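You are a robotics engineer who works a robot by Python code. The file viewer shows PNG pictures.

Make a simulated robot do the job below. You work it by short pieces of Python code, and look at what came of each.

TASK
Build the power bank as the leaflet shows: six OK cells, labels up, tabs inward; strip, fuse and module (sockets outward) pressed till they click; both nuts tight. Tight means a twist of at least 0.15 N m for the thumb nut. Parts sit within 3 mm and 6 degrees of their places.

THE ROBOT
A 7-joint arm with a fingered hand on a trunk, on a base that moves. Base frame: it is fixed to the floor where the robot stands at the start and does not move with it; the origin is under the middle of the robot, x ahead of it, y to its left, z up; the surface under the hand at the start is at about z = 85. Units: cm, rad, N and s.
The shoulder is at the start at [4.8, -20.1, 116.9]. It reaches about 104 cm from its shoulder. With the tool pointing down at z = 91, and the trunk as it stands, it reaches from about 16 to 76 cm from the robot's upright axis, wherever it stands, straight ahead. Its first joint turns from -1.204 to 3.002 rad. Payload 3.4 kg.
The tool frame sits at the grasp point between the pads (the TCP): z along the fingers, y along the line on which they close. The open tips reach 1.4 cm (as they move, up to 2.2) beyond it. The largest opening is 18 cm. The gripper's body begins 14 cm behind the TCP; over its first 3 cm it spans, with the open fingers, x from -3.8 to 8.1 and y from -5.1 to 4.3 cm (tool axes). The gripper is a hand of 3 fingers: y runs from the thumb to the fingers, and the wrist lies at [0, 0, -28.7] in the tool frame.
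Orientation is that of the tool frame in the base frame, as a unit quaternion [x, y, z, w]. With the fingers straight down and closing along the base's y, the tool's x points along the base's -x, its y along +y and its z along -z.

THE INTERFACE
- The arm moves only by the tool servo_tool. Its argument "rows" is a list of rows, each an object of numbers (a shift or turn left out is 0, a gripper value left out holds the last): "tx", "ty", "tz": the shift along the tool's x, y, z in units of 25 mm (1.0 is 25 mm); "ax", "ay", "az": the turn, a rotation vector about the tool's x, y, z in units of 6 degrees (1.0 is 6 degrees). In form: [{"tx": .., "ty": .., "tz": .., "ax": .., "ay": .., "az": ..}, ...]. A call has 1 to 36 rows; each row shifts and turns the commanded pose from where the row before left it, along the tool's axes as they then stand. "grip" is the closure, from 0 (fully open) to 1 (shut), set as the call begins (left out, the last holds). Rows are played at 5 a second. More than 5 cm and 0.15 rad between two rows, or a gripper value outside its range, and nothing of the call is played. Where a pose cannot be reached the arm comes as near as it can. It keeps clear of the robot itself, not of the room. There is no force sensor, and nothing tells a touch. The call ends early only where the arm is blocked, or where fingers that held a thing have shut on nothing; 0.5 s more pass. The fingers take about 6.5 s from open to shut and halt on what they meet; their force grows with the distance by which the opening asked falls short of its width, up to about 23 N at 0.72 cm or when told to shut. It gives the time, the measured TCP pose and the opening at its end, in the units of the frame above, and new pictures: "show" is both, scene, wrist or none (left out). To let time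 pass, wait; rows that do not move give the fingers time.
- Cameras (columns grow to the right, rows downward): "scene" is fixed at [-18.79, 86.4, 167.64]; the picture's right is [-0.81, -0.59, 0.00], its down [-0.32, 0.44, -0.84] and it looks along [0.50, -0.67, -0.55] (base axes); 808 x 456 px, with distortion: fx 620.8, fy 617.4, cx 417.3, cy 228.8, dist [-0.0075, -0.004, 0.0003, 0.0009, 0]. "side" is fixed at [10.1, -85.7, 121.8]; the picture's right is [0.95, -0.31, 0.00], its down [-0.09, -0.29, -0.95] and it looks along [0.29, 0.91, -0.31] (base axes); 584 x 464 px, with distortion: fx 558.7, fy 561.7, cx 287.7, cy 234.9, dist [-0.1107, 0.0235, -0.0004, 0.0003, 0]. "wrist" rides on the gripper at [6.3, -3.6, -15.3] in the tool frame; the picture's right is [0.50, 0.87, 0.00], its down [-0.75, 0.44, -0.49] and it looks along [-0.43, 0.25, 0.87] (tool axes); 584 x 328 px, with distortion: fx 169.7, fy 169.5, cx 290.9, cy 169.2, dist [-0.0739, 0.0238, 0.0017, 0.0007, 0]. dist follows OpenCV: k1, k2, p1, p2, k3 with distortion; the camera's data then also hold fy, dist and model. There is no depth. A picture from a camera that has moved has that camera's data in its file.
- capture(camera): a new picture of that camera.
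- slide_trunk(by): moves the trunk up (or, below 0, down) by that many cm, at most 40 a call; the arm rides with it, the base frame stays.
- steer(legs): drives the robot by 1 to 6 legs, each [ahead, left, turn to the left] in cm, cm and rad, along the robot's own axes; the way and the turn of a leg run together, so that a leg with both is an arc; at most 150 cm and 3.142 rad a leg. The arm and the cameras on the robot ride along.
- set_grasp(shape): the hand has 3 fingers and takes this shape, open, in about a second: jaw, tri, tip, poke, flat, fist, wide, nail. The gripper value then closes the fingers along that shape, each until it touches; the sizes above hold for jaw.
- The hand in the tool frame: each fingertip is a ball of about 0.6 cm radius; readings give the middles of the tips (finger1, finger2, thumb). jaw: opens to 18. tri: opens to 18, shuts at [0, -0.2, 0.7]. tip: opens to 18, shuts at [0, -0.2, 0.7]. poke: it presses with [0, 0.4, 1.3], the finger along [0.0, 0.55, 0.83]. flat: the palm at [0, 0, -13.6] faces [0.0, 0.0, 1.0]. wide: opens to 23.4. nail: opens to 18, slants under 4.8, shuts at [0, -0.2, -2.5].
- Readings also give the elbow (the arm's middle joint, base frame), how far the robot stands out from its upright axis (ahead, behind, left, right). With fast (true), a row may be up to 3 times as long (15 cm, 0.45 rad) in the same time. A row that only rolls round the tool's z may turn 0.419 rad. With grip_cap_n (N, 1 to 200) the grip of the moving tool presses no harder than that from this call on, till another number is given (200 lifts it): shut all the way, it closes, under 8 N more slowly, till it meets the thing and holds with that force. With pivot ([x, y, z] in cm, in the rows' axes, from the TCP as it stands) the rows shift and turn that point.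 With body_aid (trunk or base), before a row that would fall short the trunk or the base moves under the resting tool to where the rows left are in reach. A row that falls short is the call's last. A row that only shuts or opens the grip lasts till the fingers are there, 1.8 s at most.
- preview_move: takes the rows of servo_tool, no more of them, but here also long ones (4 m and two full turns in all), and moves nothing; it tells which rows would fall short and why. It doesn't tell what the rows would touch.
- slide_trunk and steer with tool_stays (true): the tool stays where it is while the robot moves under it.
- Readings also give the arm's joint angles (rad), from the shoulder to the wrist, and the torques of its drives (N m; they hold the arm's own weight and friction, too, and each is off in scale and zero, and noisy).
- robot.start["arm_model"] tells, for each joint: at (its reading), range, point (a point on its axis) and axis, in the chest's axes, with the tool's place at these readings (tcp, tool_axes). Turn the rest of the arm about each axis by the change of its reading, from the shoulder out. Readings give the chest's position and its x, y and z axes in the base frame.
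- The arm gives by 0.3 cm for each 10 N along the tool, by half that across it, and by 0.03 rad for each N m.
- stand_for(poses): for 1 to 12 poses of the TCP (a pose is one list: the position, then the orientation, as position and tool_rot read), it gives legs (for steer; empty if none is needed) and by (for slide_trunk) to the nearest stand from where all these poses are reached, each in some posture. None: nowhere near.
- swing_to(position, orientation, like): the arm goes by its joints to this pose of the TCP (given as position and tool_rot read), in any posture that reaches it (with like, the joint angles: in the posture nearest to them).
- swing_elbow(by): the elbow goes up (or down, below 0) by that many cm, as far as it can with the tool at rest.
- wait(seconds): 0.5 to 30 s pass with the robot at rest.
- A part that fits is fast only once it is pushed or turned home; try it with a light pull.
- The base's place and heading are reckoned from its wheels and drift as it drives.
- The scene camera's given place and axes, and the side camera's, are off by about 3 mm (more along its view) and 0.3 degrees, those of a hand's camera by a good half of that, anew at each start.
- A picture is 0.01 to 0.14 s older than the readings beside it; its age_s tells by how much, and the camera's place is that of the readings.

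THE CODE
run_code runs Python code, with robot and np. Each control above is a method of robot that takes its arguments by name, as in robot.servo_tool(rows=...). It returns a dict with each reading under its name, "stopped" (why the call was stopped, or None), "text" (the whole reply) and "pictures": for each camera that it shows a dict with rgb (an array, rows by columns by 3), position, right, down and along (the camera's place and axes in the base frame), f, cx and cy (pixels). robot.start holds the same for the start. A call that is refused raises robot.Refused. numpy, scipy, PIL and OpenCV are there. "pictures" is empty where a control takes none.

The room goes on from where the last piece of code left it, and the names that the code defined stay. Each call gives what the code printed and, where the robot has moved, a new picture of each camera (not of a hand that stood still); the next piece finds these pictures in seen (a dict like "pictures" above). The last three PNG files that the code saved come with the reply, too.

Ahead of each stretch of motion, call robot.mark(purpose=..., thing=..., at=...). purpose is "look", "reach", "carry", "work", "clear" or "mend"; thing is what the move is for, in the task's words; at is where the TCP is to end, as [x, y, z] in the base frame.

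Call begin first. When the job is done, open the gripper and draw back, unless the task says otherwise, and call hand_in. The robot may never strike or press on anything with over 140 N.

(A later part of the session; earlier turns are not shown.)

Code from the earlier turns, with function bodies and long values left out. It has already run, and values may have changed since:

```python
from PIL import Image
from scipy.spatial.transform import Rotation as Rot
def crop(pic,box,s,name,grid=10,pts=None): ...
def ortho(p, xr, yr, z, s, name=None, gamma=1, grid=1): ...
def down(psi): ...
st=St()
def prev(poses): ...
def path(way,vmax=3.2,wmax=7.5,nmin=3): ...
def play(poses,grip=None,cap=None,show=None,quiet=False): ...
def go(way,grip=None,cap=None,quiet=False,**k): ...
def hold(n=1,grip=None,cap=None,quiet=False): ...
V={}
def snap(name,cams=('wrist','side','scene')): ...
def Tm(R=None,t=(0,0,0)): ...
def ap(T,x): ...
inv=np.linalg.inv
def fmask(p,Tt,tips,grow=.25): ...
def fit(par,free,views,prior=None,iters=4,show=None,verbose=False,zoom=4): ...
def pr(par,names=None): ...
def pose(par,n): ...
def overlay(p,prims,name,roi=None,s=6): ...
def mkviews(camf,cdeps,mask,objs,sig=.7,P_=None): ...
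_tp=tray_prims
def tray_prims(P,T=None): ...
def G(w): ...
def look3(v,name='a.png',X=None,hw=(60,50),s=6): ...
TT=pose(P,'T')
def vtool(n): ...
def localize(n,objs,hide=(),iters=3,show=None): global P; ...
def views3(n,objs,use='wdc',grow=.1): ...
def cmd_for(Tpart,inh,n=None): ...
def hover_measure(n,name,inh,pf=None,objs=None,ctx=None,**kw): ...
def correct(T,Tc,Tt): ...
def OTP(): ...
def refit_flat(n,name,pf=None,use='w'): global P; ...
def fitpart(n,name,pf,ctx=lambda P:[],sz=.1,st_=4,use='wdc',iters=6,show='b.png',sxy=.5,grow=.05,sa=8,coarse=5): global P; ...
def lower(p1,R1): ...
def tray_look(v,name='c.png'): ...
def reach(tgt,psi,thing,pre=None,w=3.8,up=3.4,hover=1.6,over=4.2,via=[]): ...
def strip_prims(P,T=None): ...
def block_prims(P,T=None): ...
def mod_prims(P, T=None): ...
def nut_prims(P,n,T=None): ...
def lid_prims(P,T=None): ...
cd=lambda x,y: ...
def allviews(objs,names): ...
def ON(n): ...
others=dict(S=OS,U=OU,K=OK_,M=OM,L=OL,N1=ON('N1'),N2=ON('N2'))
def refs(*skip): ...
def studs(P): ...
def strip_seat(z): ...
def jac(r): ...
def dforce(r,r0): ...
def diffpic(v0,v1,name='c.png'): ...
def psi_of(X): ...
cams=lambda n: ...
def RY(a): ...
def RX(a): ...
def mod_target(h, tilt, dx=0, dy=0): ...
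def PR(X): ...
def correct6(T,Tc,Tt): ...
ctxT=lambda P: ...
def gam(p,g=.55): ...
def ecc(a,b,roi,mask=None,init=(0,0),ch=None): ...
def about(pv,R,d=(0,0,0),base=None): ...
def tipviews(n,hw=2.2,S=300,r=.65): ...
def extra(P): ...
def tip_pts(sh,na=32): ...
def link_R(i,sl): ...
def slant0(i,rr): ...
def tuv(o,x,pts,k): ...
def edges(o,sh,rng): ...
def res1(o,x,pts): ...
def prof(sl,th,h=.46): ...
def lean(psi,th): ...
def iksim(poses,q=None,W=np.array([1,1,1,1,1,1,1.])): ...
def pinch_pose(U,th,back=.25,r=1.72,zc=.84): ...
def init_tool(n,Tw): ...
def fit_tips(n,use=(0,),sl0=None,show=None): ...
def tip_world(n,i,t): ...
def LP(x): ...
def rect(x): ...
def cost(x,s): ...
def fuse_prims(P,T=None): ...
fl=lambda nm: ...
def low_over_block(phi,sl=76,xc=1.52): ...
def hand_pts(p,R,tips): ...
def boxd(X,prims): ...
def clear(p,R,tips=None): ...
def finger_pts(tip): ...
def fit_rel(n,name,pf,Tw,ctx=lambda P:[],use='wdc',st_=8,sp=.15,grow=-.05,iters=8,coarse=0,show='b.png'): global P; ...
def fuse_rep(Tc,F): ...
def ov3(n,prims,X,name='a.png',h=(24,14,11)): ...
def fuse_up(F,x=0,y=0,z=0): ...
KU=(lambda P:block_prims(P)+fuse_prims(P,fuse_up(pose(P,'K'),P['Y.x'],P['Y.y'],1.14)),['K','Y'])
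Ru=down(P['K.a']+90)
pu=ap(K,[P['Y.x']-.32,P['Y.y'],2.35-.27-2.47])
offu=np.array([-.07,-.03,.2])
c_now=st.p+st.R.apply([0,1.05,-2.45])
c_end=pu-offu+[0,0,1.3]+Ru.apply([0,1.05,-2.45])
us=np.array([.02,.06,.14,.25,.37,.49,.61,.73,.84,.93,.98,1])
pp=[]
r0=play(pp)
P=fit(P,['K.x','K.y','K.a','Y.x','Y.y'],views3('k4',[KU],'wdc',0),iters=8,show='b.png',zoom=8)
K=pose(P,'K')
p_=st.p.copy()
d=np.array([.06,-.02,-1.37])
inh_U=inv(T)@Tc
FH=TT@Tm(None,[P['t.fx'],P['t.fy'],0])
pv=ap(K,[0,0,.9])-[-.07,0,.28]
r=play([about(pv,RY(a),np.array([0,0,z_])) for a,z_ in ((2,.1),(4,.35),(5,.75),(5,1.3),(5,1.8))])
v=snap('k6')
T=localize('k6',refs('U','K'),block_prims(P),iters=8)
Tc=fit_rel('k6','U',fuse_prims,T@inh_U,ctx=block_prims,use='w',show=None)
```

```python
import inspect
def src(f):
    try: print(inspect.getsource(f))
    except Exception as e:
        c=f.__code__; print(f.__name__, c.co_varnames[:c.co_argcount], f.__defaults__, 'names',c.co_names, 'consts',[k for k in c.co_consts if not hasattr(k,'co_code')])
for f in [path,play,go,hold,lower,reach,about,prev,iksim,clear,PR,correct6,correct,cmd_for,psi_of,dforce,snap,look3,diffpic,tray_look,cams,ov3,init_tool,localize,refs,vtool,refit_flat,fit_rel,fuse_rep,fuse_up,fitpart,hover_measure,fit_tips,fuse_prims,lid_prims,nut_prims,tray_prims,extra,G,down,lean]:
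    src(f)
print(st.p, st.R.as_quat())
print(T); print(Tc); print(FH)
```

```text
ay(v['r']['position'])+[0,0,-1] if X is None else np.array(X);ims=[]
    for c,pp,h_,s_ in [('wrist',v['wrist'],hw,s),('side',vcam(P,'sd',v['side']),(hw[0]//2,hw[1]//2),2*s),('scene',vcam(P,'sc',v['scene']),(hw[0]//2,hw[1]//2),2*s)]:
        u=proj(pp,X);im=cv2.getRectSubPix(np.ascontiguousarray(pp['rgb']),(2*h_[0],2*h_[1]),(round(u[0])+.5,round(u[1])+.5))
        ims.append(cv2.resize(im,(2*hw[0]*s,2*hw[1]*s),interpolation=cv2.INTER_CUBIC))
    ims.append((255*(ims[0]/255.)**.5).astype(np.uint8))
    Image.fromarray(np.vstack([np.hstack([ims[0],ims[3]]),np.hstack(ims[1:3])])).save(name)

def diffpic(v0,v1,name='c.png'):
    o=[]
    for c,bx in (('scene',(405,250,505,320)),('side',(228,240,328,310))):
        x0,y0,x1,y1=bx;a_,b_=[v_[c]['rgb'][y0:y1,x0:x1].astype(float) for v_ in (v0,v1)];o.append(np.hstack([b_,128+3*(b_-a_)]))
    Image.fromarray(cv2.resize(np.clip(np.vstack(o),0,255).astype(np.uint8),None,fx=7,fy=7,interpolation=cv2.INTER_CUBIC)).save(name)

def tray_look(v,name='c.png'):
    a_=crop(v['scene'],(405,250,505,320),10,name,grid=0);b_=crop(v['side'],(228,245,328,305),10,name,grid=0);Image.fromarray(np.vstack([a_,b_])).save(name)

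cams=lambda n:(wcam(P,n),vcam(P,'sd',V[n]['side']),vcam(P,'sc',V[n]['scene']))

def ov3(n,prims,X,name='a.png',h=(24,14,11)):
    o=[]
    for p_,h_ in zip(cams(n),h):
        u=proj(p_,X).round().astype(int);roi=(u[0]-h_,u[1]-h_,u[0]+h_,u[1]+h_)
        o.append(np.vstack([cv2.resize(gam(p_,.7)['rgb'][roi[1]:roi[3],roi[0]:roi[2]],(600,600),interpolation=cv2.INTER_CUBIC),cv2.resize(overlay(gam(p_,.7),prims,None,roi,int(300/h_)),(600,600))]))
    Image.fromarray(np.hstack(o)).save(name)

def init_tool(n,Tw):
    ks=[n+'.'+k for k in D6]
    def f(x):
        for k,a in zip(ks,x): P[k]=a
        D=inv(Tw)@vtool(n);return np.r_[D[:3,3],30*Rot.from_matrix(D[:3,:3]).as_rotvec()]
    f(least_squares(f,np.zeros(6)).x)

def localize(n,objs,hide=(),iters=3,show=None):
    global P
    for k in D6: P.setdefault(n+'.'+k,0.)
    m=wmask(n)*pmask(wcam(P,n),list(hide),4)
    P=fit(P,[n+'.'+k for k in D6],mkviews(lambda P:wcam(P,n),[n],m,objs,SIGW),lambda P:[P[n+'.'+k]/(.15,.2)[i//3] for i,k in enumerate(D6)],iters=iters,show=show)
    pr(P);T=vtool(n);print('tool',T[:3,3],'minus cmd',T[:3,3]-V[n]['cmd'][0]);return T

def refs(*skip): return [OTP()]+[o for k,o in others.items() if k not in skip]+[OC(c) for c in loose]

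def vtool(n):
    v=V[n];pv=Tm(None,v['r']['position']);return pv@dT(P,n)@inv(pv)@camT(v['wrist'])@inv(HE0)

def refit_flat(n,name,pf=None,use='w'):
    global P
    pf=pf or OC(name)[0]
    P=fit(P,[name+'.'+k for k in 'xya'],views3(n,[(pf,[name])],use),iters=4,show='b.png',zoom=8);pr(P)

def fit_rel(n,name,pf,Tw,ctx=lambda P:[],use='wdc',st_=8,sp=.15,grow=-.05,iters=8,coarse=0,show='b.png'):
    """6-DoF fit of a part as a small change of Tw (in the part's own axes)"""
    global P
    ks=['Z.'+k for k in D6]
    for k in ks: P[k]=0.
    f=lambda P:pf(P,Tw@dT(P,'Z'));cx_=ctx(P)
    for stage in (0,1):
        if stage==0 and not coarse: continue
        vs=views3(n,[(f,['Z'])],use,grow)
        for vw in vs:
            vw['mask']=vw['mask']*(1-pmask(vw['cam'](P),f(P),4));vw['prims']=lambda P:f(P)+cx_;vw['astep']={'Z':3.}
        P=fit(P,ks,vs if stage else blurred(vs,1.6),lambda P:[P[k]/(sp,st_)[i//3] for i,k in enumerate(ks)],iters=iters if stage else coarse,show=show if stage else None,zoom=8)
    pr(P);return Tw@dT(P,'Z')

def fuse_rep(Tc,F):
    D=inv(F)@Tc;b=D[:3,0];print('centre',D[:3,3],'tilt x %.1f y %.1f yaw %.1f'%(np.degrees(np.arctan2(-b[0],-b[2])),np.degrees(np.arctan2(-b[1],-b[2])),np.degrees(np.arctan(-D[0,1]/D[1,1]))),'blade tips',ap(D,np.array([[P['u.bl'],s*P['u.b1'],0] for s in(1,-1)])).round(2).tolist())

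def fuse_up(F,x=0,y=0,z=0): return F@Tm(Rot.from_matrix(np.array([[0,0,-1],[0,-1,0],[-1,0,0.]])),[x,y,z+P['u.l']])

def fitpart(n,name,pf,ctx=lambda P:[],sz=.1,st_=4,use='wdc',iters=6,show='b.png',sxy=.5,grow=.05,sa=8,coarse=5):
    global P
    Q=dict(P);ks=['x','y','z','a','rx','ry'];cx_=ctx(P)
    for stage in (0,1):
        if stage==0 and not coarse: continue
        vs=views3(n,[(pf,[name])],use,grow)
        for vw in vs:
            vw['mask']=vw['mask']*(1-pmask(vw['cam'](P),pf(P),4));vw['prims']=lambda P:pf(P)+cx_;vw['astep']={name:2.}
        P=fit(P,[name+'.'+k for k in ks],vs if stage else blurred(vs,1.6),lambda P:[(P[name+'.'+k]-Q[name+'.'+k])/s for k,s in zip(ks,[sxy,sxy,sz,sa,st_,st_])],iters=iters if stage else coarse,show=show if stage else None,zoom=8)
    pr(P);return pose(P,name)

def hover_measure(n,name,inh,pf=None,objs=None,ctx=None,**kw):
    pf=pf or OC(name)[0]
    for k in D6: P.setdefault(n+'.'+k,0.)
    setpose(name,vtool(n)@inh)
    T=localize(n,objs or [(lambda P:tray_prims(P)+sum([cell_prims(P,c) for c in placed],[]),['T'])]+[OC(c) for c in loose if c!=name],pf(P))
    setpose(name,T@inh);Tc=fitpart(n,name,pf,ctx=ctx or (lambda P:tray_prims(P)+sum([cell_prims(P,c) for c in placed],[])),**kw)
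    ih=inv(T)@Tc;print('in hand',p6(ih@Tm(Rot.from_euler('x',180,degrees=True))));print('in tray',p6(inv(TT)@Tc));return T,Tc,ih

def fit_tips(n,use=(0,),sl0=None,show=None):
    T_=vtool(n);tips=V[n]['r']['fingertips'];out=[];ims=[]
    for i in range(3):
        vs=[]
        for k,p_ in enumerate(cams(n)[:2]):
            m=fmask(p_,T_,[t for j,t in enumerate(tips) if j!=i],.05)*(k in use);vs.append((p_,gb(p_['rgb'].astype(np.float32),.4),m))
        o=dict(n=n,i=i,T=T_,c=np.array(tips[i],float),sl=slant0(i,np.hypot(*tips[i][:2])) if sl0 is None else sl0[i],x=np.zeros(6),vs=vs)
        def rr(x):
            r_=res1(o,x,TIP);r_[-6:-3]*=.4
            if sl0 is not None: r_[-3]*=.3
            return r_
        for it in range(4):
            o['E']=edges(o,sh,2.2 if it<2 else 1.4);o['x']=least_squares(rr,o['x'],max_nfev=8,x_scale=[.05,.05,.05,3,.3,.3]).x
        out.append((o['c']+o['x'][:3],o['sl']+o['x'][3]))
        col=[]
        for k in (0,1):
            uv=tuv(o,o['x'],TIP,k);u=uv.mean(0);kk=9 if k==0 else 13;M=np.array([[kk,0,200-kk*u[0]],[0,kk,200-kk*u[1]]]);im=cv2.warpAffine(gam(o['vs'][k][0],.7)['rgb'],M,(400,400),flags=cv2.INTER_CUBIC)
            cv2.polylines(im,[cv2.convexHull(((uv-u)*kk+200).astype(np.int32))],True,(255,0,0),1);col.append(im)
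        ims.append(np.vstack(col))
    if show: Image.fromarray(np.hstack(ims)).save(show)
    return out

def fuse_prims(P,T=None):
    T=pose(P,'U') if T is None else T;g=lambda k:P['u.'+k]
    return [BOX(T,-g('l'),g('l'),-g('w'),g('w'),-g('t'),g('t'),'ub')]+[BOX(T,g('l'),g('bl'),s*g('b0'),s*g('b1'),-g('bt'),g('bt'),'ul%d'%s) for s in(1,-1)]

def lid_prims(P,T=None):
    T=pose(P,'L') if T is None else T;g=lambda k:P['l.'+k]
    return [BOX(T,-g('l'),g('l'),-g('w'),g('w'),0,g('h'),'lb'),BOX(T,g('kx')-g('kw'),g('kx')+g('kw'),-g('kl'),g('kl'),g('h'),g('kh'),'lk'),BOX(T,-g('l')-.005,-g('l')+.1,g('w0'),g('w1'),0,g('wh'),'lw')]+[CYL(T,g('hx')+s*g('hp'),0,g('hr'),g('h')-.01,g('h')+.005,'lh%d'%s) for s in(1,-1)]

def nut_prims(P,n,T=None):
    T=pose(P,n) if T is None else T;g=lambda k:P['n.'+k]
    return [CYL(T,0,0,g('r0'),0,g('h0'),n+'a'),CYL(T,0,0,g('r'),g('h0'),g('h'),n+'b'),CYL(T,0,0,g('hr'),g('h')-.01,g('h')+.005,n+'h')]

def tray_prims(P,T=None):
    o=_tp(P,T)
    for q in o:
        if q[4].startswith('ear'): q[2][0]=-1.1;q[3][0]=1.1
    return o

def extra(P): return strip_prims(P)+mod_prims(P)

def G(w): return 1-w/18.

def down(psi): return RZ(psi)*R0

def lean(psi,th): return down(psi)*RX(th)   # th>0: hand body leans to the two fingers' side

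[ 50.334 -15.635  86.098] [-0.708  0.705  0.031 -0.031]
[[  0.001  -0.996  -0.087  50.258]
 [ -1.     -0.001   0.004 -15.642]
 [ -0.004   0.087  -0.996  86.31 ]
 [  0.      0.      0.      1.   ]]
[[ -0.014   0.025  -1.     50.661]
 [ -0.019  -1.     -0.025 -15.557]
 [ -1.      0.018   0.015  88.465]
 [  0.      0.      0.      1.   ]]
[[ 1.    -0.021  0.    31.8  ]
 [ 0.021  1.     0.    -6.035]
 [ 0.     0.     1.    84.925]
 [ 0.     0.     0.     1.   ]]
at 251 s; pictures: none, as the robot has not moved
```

```python
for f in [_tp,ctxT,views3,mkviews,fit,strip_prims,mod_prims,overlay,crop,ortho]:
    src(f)
print({k:round(v,3) for k,v in P.items() if k.startswith(('u.','l.','n.','T.'))})
print(st.last['fingertips'],st.last.keys())
Image.fromarray(V['k6']['scene']['rgb']).resize((1616,912),Image.BICUBIC).save('a.png');Image.fromarray(V['k6']['side']['rgb']).resize((1168,928),Image.BICUBIC).save('b.png');Image.fromarray(V['k6']['wrist']['rgb']).resize((1752,984),Image.BICUBIC).save('c.png')
```

```text
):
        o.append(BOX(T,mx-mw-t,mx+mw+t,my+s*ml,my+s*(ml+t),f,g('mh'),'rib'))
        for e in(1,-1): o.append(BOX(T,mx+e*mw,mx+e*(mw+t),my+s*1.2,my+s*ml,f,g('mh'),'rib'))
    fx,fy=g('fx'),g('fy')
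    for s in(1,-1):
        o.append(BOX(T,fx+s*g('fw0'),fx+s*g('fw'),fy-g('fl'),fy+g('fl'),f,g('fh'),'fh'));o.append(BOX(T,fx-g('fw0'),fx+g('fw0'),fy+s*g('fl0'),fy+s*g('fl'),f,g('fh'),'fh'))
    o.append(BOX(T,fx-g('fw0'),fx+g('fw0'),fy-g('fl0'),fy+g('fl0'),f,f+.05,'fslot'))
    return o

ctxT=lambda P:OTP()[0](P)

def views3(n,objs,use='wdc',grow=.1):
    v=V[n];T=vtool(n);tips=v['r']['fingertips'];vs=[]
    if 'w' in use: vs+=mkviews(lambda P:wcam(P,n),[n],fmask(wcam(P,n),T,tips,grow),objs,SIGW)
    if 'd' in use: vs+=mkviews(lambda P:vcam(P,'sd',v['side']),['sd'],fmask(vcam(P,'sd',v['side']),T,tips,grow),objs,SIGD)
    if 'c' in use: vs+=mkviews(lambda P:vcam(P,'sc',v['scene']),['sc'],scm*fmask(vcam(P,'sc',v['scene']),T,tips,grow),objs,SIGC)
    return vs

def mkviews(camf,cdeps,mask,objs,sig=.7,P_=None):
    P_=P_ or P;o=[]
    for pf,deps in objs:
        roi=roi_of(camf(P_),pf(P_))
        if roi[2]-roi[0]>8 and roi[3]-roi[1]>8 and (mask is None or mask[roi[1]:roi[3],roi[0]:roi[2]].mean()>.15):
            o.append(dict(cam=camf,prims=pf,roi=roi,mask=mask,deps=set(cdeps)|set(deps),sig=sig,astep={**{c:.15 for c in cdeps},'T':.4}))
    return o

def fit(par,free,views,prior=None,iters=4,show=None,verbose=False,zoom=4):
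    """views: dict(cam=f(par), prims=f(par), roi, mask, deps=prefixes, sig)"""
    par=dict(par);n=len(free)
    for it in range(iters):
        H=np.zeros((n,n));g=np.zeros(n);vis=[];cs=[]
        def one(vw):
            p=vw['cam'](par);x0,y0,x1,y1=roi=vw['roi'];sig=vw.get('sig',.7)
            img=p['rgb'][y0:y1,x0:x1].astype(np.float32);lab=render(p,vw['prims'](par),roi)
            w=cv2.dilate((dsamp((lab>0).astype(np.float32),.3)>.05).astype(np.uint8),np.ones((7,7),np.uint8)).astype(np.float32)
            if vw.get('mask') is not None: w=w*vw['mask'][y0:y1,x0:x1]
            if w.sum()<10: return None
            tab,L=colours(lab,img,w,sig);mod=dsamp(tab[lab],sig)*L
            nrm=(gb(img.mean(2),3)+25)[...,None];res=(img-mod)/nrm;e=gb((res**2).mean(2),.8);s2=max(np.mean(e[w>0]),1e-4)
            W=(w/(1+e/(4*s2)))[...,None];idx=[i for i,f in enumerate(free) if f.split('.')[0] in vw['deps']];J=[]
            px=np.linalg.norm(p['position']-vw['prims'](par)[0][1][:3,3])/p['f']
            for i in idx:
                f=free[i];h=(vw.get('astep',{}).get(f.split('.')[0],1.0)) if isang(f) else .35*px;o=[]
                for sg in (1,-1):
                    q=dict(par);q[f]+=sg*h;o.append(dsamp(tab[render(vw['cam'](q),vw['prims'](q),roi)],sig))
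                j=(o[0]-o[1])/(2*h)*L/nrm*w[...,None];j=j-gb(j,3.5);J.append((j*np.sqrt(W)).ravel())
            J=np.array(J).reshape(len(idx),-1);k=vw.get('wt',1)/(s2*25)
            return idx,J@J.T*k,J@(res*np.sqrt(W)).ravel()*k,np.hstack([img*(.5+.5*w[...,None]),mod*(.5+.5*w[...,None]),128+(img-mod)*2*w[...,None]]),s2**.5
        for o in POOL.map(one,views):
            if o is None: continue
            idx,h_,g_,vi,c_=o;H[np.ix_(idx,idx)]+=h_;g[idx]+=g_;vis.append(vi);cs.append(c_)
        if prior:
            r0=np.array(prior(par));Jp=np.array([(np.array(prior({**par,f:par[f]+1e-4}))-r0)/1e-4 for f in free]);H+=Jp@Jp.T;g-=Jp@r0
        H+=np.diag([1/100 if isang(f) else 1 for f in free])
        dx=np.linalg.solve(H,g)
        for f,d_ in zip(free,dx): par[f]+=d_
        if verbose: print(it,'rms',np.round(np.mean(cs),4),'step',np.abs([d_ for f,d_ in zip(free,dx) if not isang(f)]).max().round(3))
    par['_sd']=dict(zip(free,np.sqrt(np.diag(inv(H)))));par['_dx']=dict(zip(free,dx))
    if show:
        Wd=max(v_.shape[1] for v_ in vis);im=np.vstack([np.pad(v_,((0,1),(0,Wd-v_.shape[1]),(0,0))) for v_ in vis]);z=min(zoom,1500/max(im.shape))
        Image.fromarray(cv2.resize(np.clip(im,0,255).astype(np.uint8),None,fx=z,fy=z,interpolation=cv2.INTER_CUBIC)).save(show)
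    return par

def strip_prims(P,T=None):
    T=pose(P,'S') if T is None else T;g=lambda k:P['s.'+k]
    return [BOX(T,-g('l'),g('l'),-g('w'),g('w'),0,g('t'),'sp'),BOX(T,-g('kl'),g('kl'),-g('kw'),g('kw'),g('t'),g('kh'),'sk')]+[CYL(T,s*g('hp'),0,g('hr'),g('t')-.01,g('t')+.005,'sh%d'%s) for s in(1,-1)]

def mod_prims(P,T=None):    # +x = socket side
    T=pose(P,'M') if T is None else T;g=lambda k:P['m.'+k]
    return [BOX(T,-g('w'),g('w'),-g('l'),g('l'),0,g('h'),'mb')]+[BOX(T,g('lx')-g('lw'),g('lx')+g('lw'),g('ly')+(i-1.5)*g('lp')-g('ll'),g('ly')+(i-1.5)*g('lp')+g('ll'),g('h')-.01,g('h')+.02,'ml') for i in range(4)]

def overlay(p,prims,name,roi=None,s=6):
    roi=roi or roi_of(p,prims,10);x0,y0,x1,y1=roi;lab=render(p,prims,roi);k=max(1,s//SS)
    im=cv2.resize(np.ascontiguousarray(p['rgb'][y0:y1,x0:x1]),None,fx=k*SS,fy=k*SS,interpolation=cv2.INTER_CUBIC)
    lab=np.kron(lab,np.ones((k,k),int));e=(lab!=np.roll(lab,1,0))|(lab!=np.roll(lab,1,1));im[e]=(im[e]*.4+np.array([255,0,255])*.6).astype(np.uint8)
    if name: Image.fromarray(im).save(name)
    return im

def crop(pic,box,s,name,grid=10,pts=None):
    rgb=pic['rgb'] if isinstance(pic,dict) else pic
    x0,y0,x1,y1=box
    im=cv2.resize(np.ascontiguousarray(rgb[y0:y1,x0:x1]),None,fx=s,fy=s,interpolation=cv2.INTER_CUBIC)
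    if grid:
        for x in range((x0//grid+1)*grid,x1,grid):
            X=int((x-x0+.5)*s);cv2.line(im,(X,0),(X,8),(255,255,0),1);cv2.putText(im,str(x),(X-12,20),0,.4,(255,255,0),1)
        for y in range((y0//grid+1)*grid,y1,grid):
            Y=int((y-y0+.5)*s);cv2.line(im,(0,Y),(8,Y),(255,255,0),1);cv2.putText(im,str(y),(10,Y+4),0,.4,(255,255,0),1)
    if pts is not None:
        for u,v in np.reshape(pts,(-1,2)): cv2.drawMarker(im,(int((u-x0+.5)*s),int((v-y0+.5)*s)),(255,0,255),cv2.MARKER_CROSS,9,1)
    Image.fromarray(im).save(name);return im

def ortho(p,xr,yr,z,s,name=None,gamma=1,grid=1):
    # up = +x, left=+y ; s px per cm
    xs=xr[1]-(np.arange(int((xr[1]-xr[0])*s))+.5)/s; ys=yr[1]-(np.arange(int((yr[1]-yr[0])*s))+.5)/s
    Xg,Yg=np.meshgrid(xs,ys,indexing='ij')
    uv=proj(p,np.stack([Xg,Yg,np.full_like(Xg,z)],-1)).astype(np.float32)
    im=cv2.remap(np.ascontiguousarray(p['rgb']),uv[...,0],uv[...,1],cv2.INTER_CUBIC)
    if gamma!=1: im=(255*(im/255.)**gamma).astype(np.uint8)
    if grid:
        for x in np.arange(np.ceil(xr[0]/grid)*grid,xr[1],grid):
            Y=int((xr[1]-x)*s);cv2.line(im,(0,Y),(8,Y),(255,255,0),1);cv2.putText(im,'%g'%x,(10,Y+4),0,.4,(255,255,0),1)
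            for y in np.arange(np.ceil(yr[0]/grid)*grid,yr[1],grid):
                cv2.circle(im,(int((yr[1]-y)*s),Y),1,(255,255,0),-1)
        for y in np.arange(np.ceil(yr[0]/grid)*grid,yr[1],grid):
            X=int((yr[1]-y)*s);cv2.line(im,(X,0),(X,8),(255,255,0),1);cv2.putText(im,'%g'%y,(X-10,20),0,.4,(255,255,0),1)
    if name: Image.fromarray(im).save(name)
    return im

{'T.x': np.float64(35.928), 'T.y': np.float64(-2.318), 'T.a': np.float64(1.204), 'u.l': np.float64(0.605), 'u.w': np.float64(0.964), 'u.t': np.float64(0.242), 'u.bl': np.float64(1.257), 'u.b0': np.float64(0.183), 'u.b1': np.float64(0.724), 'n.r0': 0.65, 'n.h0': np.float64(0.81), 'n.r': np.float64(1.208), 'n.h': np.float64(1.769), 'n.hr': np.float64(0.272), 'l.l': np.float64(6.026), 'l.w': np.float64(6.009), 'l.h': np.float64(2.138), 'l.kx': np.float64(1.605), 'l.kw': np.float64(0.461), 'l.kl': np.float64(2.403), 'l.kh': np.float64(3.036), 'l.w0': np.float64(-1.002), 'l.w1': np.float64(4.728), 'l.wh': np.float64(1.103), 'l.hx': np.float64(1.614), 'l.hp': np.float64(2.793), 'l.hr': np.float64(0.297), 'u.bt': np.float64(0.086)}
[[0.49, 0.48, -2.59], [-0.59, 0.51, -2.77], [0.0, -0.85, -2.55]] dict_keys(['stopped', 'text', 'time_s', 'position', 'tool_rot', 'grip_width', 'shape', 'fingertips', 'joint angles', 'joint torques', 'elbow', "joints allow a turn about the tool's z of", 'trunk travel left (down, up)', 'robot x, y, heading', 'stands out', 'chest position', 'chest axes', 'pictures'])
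at 251 s; pictures: a.png, b.png, c.png
```

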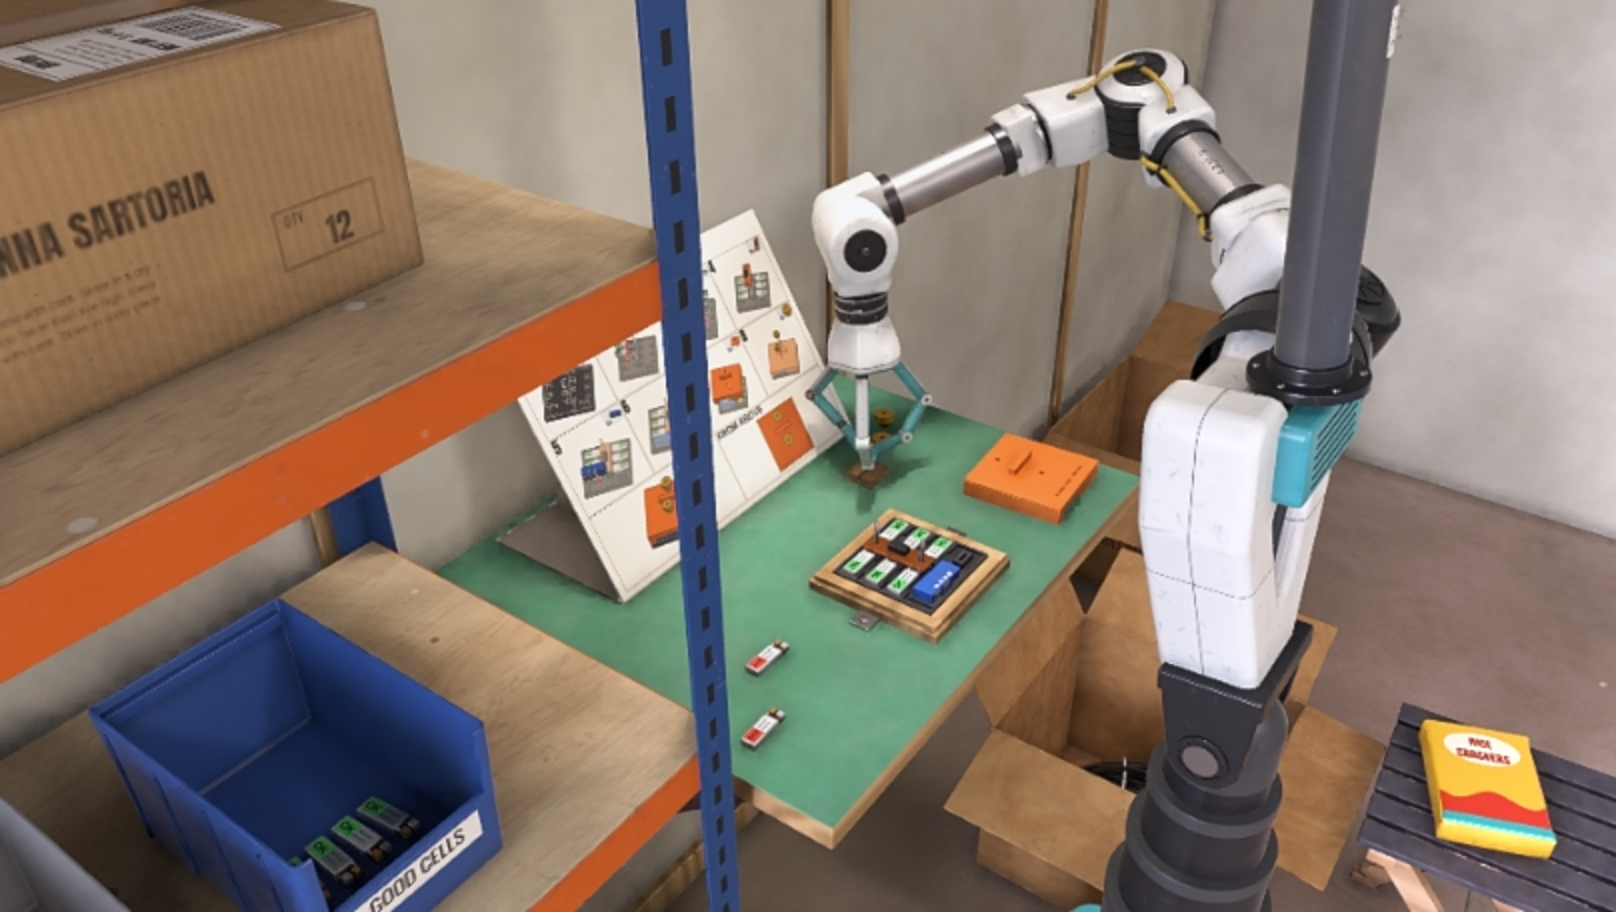

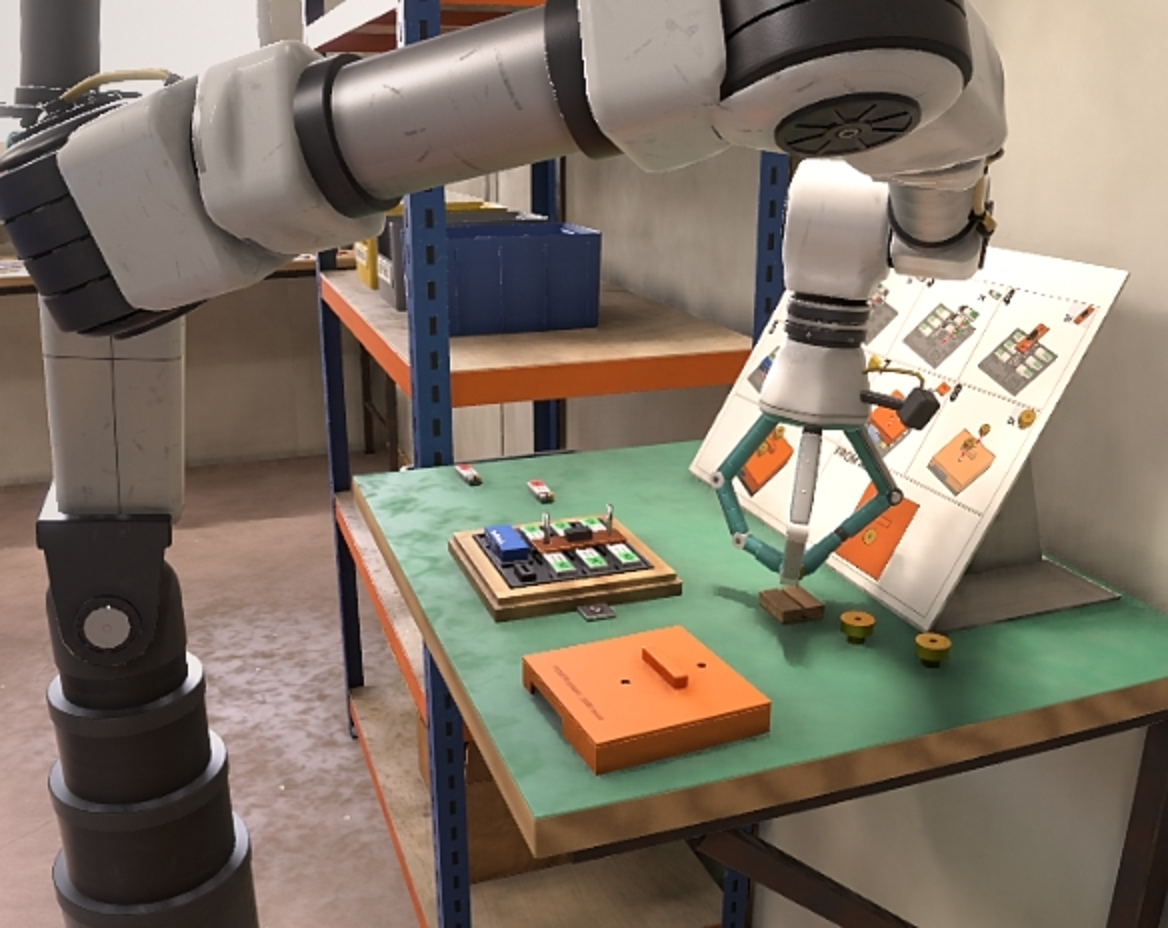

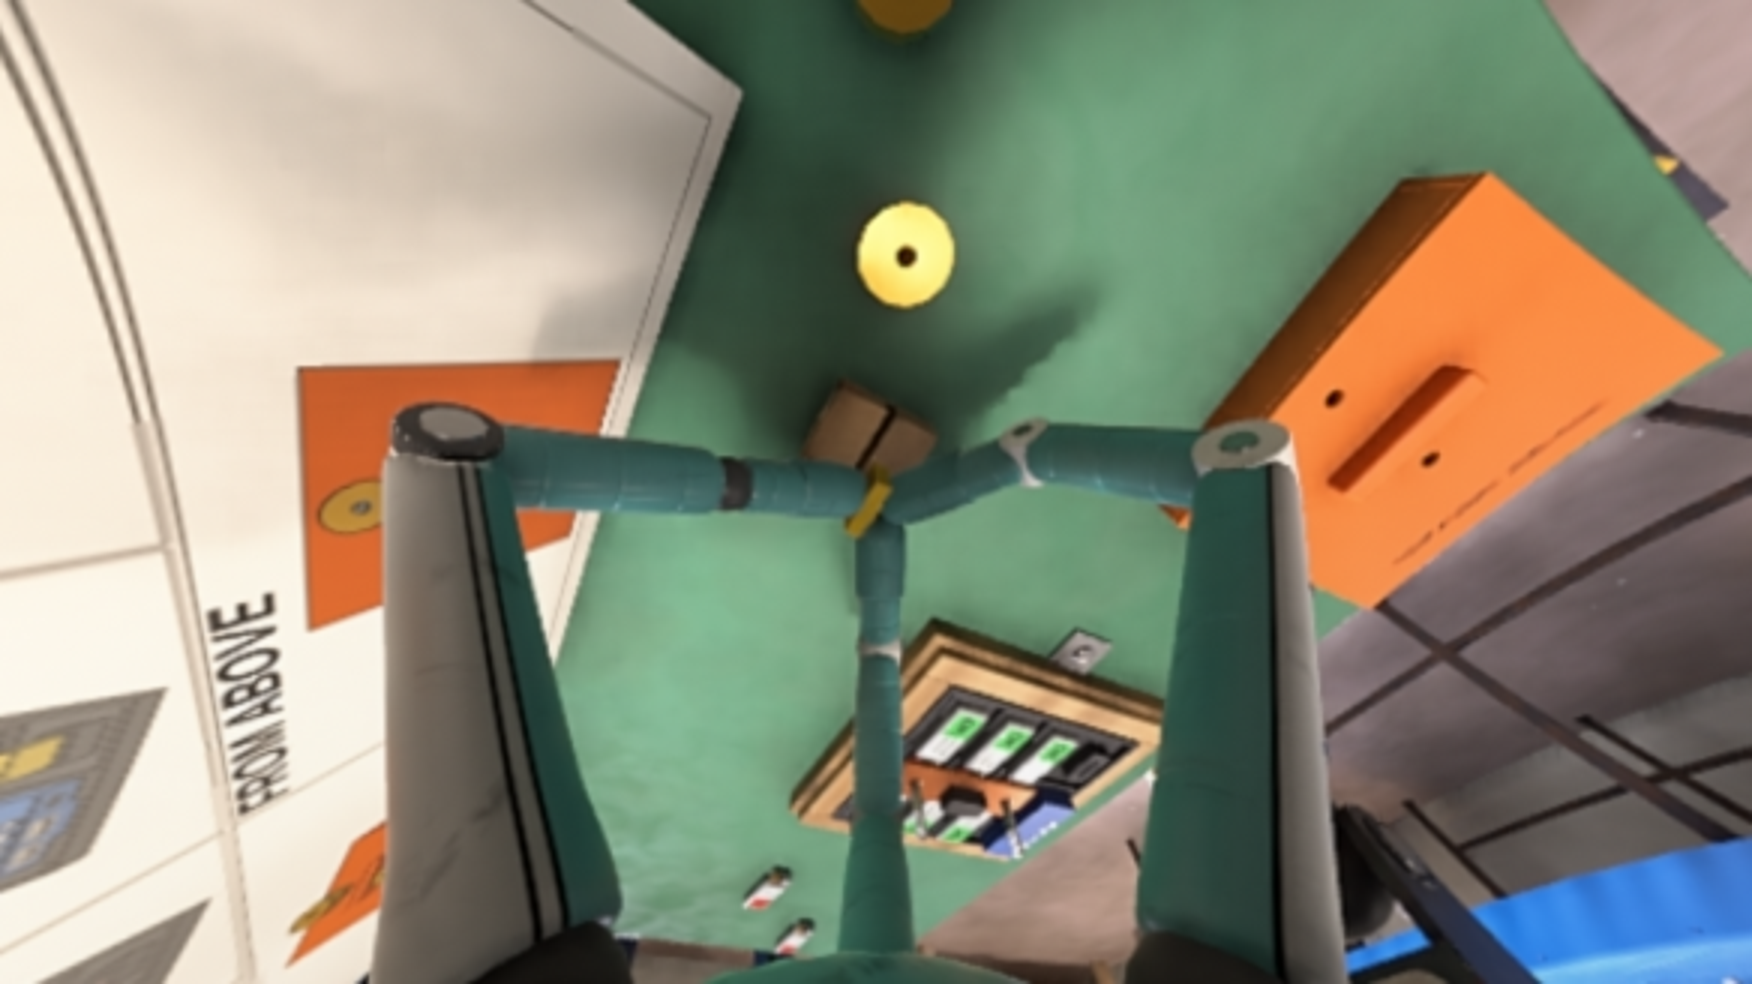

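```python
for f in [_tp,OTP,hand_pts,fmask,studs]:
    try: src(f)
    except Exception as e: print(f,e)
inh_U=inv(T)@Tc
FH2=FH@Tm(None,[.05,-.03,0])
for z in (2.37+.652+.7,2.37,2.2):
    p_,R_=correct6(T,Tc,fuse_up(FH2,0,0,z))
    X=hand_pts(p_+[-.08,0,.21],R_,st.last['fingertips'])
    print(z,p_,psi_of(R_),clear(p_+[-.08,0,.21],R_),'mod',boxd(X,mod_prims(P))-.7)
```

```text
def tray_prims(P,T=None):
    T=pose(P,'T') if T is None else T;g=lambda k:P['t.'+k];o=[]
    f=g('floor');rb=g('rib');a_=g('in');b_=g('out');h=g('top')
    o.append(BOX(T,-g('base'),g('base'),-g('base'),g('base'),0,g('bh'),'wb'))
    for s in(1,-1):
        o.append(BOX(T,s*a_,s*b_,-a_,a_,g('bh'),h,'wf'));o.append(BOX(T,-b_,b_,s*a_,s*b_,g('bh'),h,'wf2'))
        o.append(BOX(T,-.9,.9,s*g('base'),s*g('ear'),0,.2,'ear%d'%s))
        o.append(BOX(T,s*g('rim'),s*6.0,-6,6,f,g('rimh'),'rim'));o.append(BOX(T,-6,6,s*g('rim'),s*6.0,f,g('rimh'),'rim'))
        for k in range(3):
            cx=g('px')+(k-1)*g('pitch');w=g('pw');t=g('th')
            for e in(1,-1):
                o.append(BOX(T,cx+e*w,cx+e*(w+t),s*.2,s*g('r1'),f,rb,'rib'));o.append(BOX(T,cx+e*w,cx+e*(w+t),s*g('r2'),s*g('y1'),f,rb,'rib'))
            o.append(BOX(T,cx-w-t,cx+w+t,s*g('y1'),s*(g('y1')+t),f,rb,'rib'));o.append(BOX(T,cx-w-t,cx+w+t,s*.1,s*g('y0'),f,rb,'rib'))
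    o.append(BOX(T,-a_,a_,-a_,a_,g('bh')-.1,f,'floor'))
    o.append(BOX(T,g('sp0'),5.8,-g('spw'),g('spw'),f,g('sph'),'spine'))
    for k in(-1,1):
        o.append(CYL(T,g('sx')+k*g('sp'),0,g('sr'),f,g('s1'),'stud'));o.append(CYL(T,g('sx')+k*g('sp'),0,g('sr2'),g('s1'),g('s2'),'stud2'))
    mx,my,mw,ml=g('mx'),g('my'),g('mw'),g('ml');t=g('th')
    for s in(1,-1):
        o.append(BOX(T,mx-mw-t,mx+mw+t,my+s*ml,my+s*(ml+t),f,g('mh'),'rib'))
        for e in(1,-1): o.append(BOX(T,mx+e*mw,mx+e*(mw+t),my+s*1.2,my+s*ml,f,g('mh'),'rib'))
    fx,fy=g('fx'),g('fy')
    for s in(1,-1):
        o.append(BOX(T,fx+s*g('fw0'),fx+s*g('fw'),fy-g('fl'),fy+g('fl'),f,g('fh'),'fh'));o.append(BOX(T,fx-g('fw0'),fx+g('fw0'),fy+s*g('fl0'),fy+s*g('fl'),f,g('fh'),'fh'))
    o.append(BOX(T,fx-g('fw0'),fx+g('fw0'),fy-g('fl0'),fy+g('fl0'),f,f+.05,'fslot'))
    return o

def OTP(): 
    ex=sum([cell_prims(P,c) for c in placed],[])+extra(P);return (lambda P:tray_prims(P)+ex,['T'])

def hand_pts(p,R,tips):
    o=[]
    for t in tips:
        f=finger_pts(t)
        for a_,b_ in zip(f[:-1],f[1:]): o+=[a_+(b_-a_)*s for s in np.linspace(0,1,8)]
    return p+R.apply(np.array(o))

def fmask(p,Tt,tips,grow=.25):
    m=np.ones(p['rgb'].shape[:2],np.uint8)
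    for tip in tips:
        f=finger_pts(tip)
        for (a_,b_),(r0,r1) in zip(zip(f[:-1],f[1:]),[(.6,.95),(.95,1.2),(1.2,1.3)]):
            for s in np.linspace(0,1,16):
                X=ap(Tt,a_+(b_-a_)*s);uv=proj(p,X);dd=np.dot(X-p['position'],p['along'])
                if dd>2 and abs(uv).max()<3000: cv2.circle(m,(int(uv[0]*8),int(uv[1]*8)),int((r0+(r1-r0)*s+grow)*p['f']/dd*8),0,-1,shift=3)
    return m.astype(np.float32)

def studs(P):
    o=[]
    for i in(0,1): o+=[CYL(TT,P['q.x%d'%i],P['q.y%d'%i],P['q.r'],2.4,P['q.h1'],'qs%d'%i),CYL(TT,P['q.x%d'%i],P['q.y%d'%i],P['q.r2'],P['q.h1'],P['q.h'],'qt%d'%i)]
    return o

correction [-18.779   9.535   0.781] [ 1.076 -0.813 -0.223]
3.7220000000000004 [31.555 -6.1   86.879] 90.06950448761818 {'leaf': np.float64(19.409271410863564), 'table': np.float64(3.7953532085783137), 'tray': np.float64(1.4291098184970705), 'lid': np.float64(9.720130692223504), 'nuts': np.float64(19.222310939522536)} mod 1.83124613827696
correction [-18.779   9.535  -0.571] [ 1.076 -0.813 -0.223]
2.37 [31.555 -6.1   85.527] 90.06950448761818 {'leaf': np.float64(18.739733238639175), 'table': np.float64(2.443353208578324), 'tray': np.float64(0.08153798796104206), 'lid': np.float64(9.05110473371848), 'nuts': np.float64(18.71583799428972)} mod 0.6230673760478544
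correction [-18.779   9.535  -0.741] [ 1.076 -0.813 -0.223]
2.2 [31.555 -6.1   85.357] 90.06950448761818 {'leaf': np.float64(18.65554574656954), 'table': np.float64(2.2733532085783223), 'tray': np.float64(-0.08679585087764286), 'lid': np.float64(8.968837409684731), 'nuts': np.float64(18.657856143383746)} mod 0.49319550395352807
at 251 s; pictures: none, as the robot has not moved
```

```python
p1,R1=correct6(T,Tc,fuse_up(FH2,0,0,2.37+.652+2.2))
pp=path([(st.p+[-1.0,.4,2.4],st.R),(p1+[1.8,-1.0,1.0],R1),(p1,R1)],vmax=2.0)
print([round(min(clear(p,R).values()),1) for p,R in pp]);print(prev(pp)['text'][:200])
assert min(min(clear(p,R).values()) for p,R in pp)>.5
robot.mark(purpose='carry',thing='fuse',at=[31.5,-6.1,85.7])
play(pp);snap('f1')
look3(V['f1'],FH[:3,3]+[0,0,3.5],(40,30),10)
```

```text
correction [-18.779   9.535   2.281] [ 1.076 -0.813 -0.223]
[np.float64(3.1), np.float64(4.3), np.float64(5.3), np.float64(4.8), np.float64(4.5), np.float64(4.3), np.float64(4.0), np.float64(3.9), np.float64(3.2), np.float64(2.7), np.float64(3.0), np.float64(3.3), np.float64(3.0), np.float64(2.7)]
every row is in reach
fingertips at the last pose, as now bent (base frame): [[31.2, -6.6, 91.3], [31.2, -5.5, 91.4], [32.6, -6.1, 91.2]]
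t 254.8 pos [31.44, -6.08, 88.64] err [-0.115  0.02   0.261] rot err [-0.285  0.193 -0.098] w 0.71 stop None
   tips [[0.49, 0.48, -2.59], [-0.59, 0.51, -2.77], [0.0, -0.85, -2.55]] q [2.135, 0.59, -2.072, 2.257, -1.318, 1.154, 1.503] tau [16.42, -0.26, 7.58, -2.23, 0.85, -0.14, -0.09]
Traceback (most recent call last):
  File "code123", line 8, in <module>
    look3(V['f1'],FH[:3,3]+[0,0,3.5],(40,30),10)
    ~~~~~^^^^^^^^^^^^^^^^^^^^^^^^^^^^^^^^^^^^^^^
  File "code14", line 13, in look3
    for c,pp,h_,s_ in [('wrist',v['wrist'],hw,s),('side',vcam(P,'sd',v['side']),(hw[0]//2,hw[1]//2),2*s),('scene',vcam(P,'sc',v['scene']),(hw[0]//2,hw[1]//2),2*s)]:
                                                                                 ~~^^^
TypeError: 'int' object is not subscriptable
at 255 s; pictures: scene, wrist, side
```

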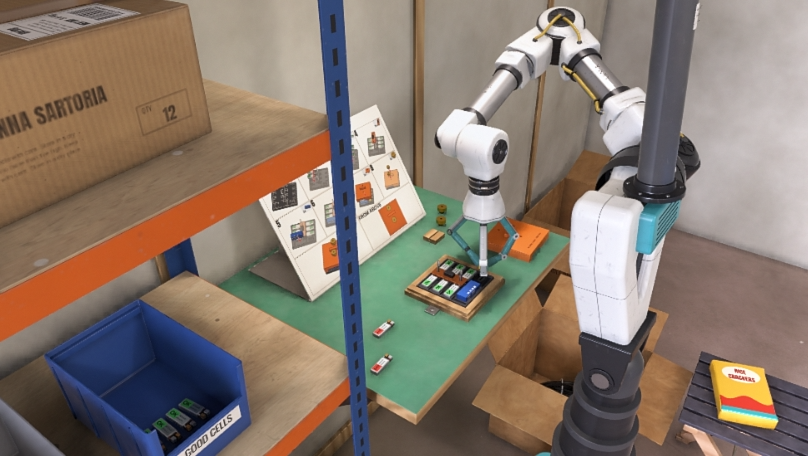

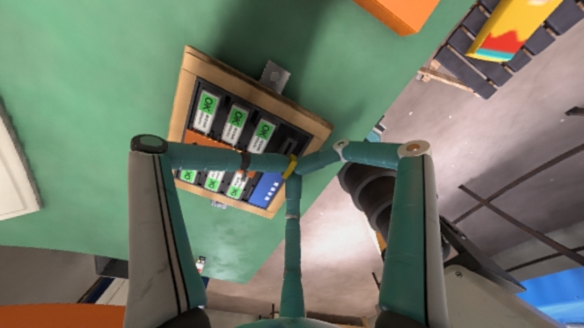

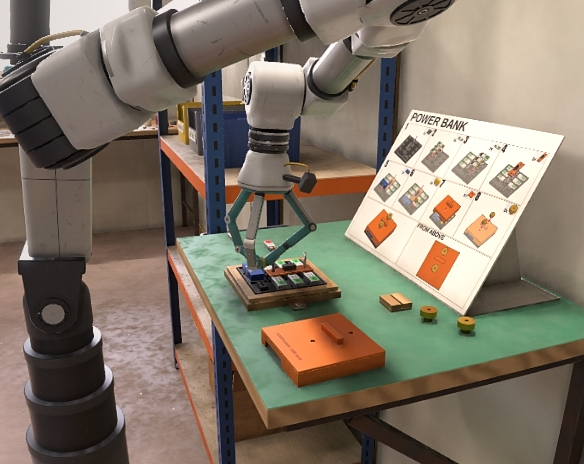

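```python
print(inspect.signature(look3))
others.pop('U',None)
init_tool('f1',Tm(st.R,st.p+[-.1,0,.24]))
T0=vtool('f1')
T=localize('f1',refs(),fuse_prims(P,T0@inh_U),iters=4)
fuse_rep(T@inh_U,FH2)
Tc=fit_rel('f1','U',fuse_prims,T@inh_U,ctx=ctxT)
fuse_rep(Tc,FH2)
fh=[q for q in tray_prims(P,TT@Tm(None,[.05,-.03,0])) if q[4] in('fh','fslot')]
ov3('f1',fuse_prims(P,Tc)+fh,FH[:3,3]+[0,0,4],h=(22,18,14))
```

```text
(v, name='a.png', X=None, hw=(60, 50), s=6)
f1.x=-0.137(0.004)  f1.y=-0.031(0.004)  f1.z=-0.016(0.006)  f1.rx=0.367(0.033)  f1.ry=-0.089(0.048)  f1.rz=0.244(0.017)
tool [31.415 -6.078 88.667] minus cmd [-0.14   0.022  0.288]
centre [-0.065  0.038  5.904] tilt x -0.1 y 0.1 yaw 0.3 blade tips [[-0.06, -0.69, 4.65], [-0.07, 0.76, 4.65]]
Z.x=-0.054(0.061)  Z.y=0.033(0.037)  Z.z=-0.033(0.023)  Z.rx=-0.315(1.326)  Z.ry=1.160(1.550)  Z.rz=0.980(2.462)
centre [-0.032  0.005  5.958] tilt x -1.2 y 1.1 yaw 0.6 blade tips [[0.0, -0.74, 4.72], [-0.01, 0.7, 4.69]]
at 255 s; pictures: b.png, a.png
```

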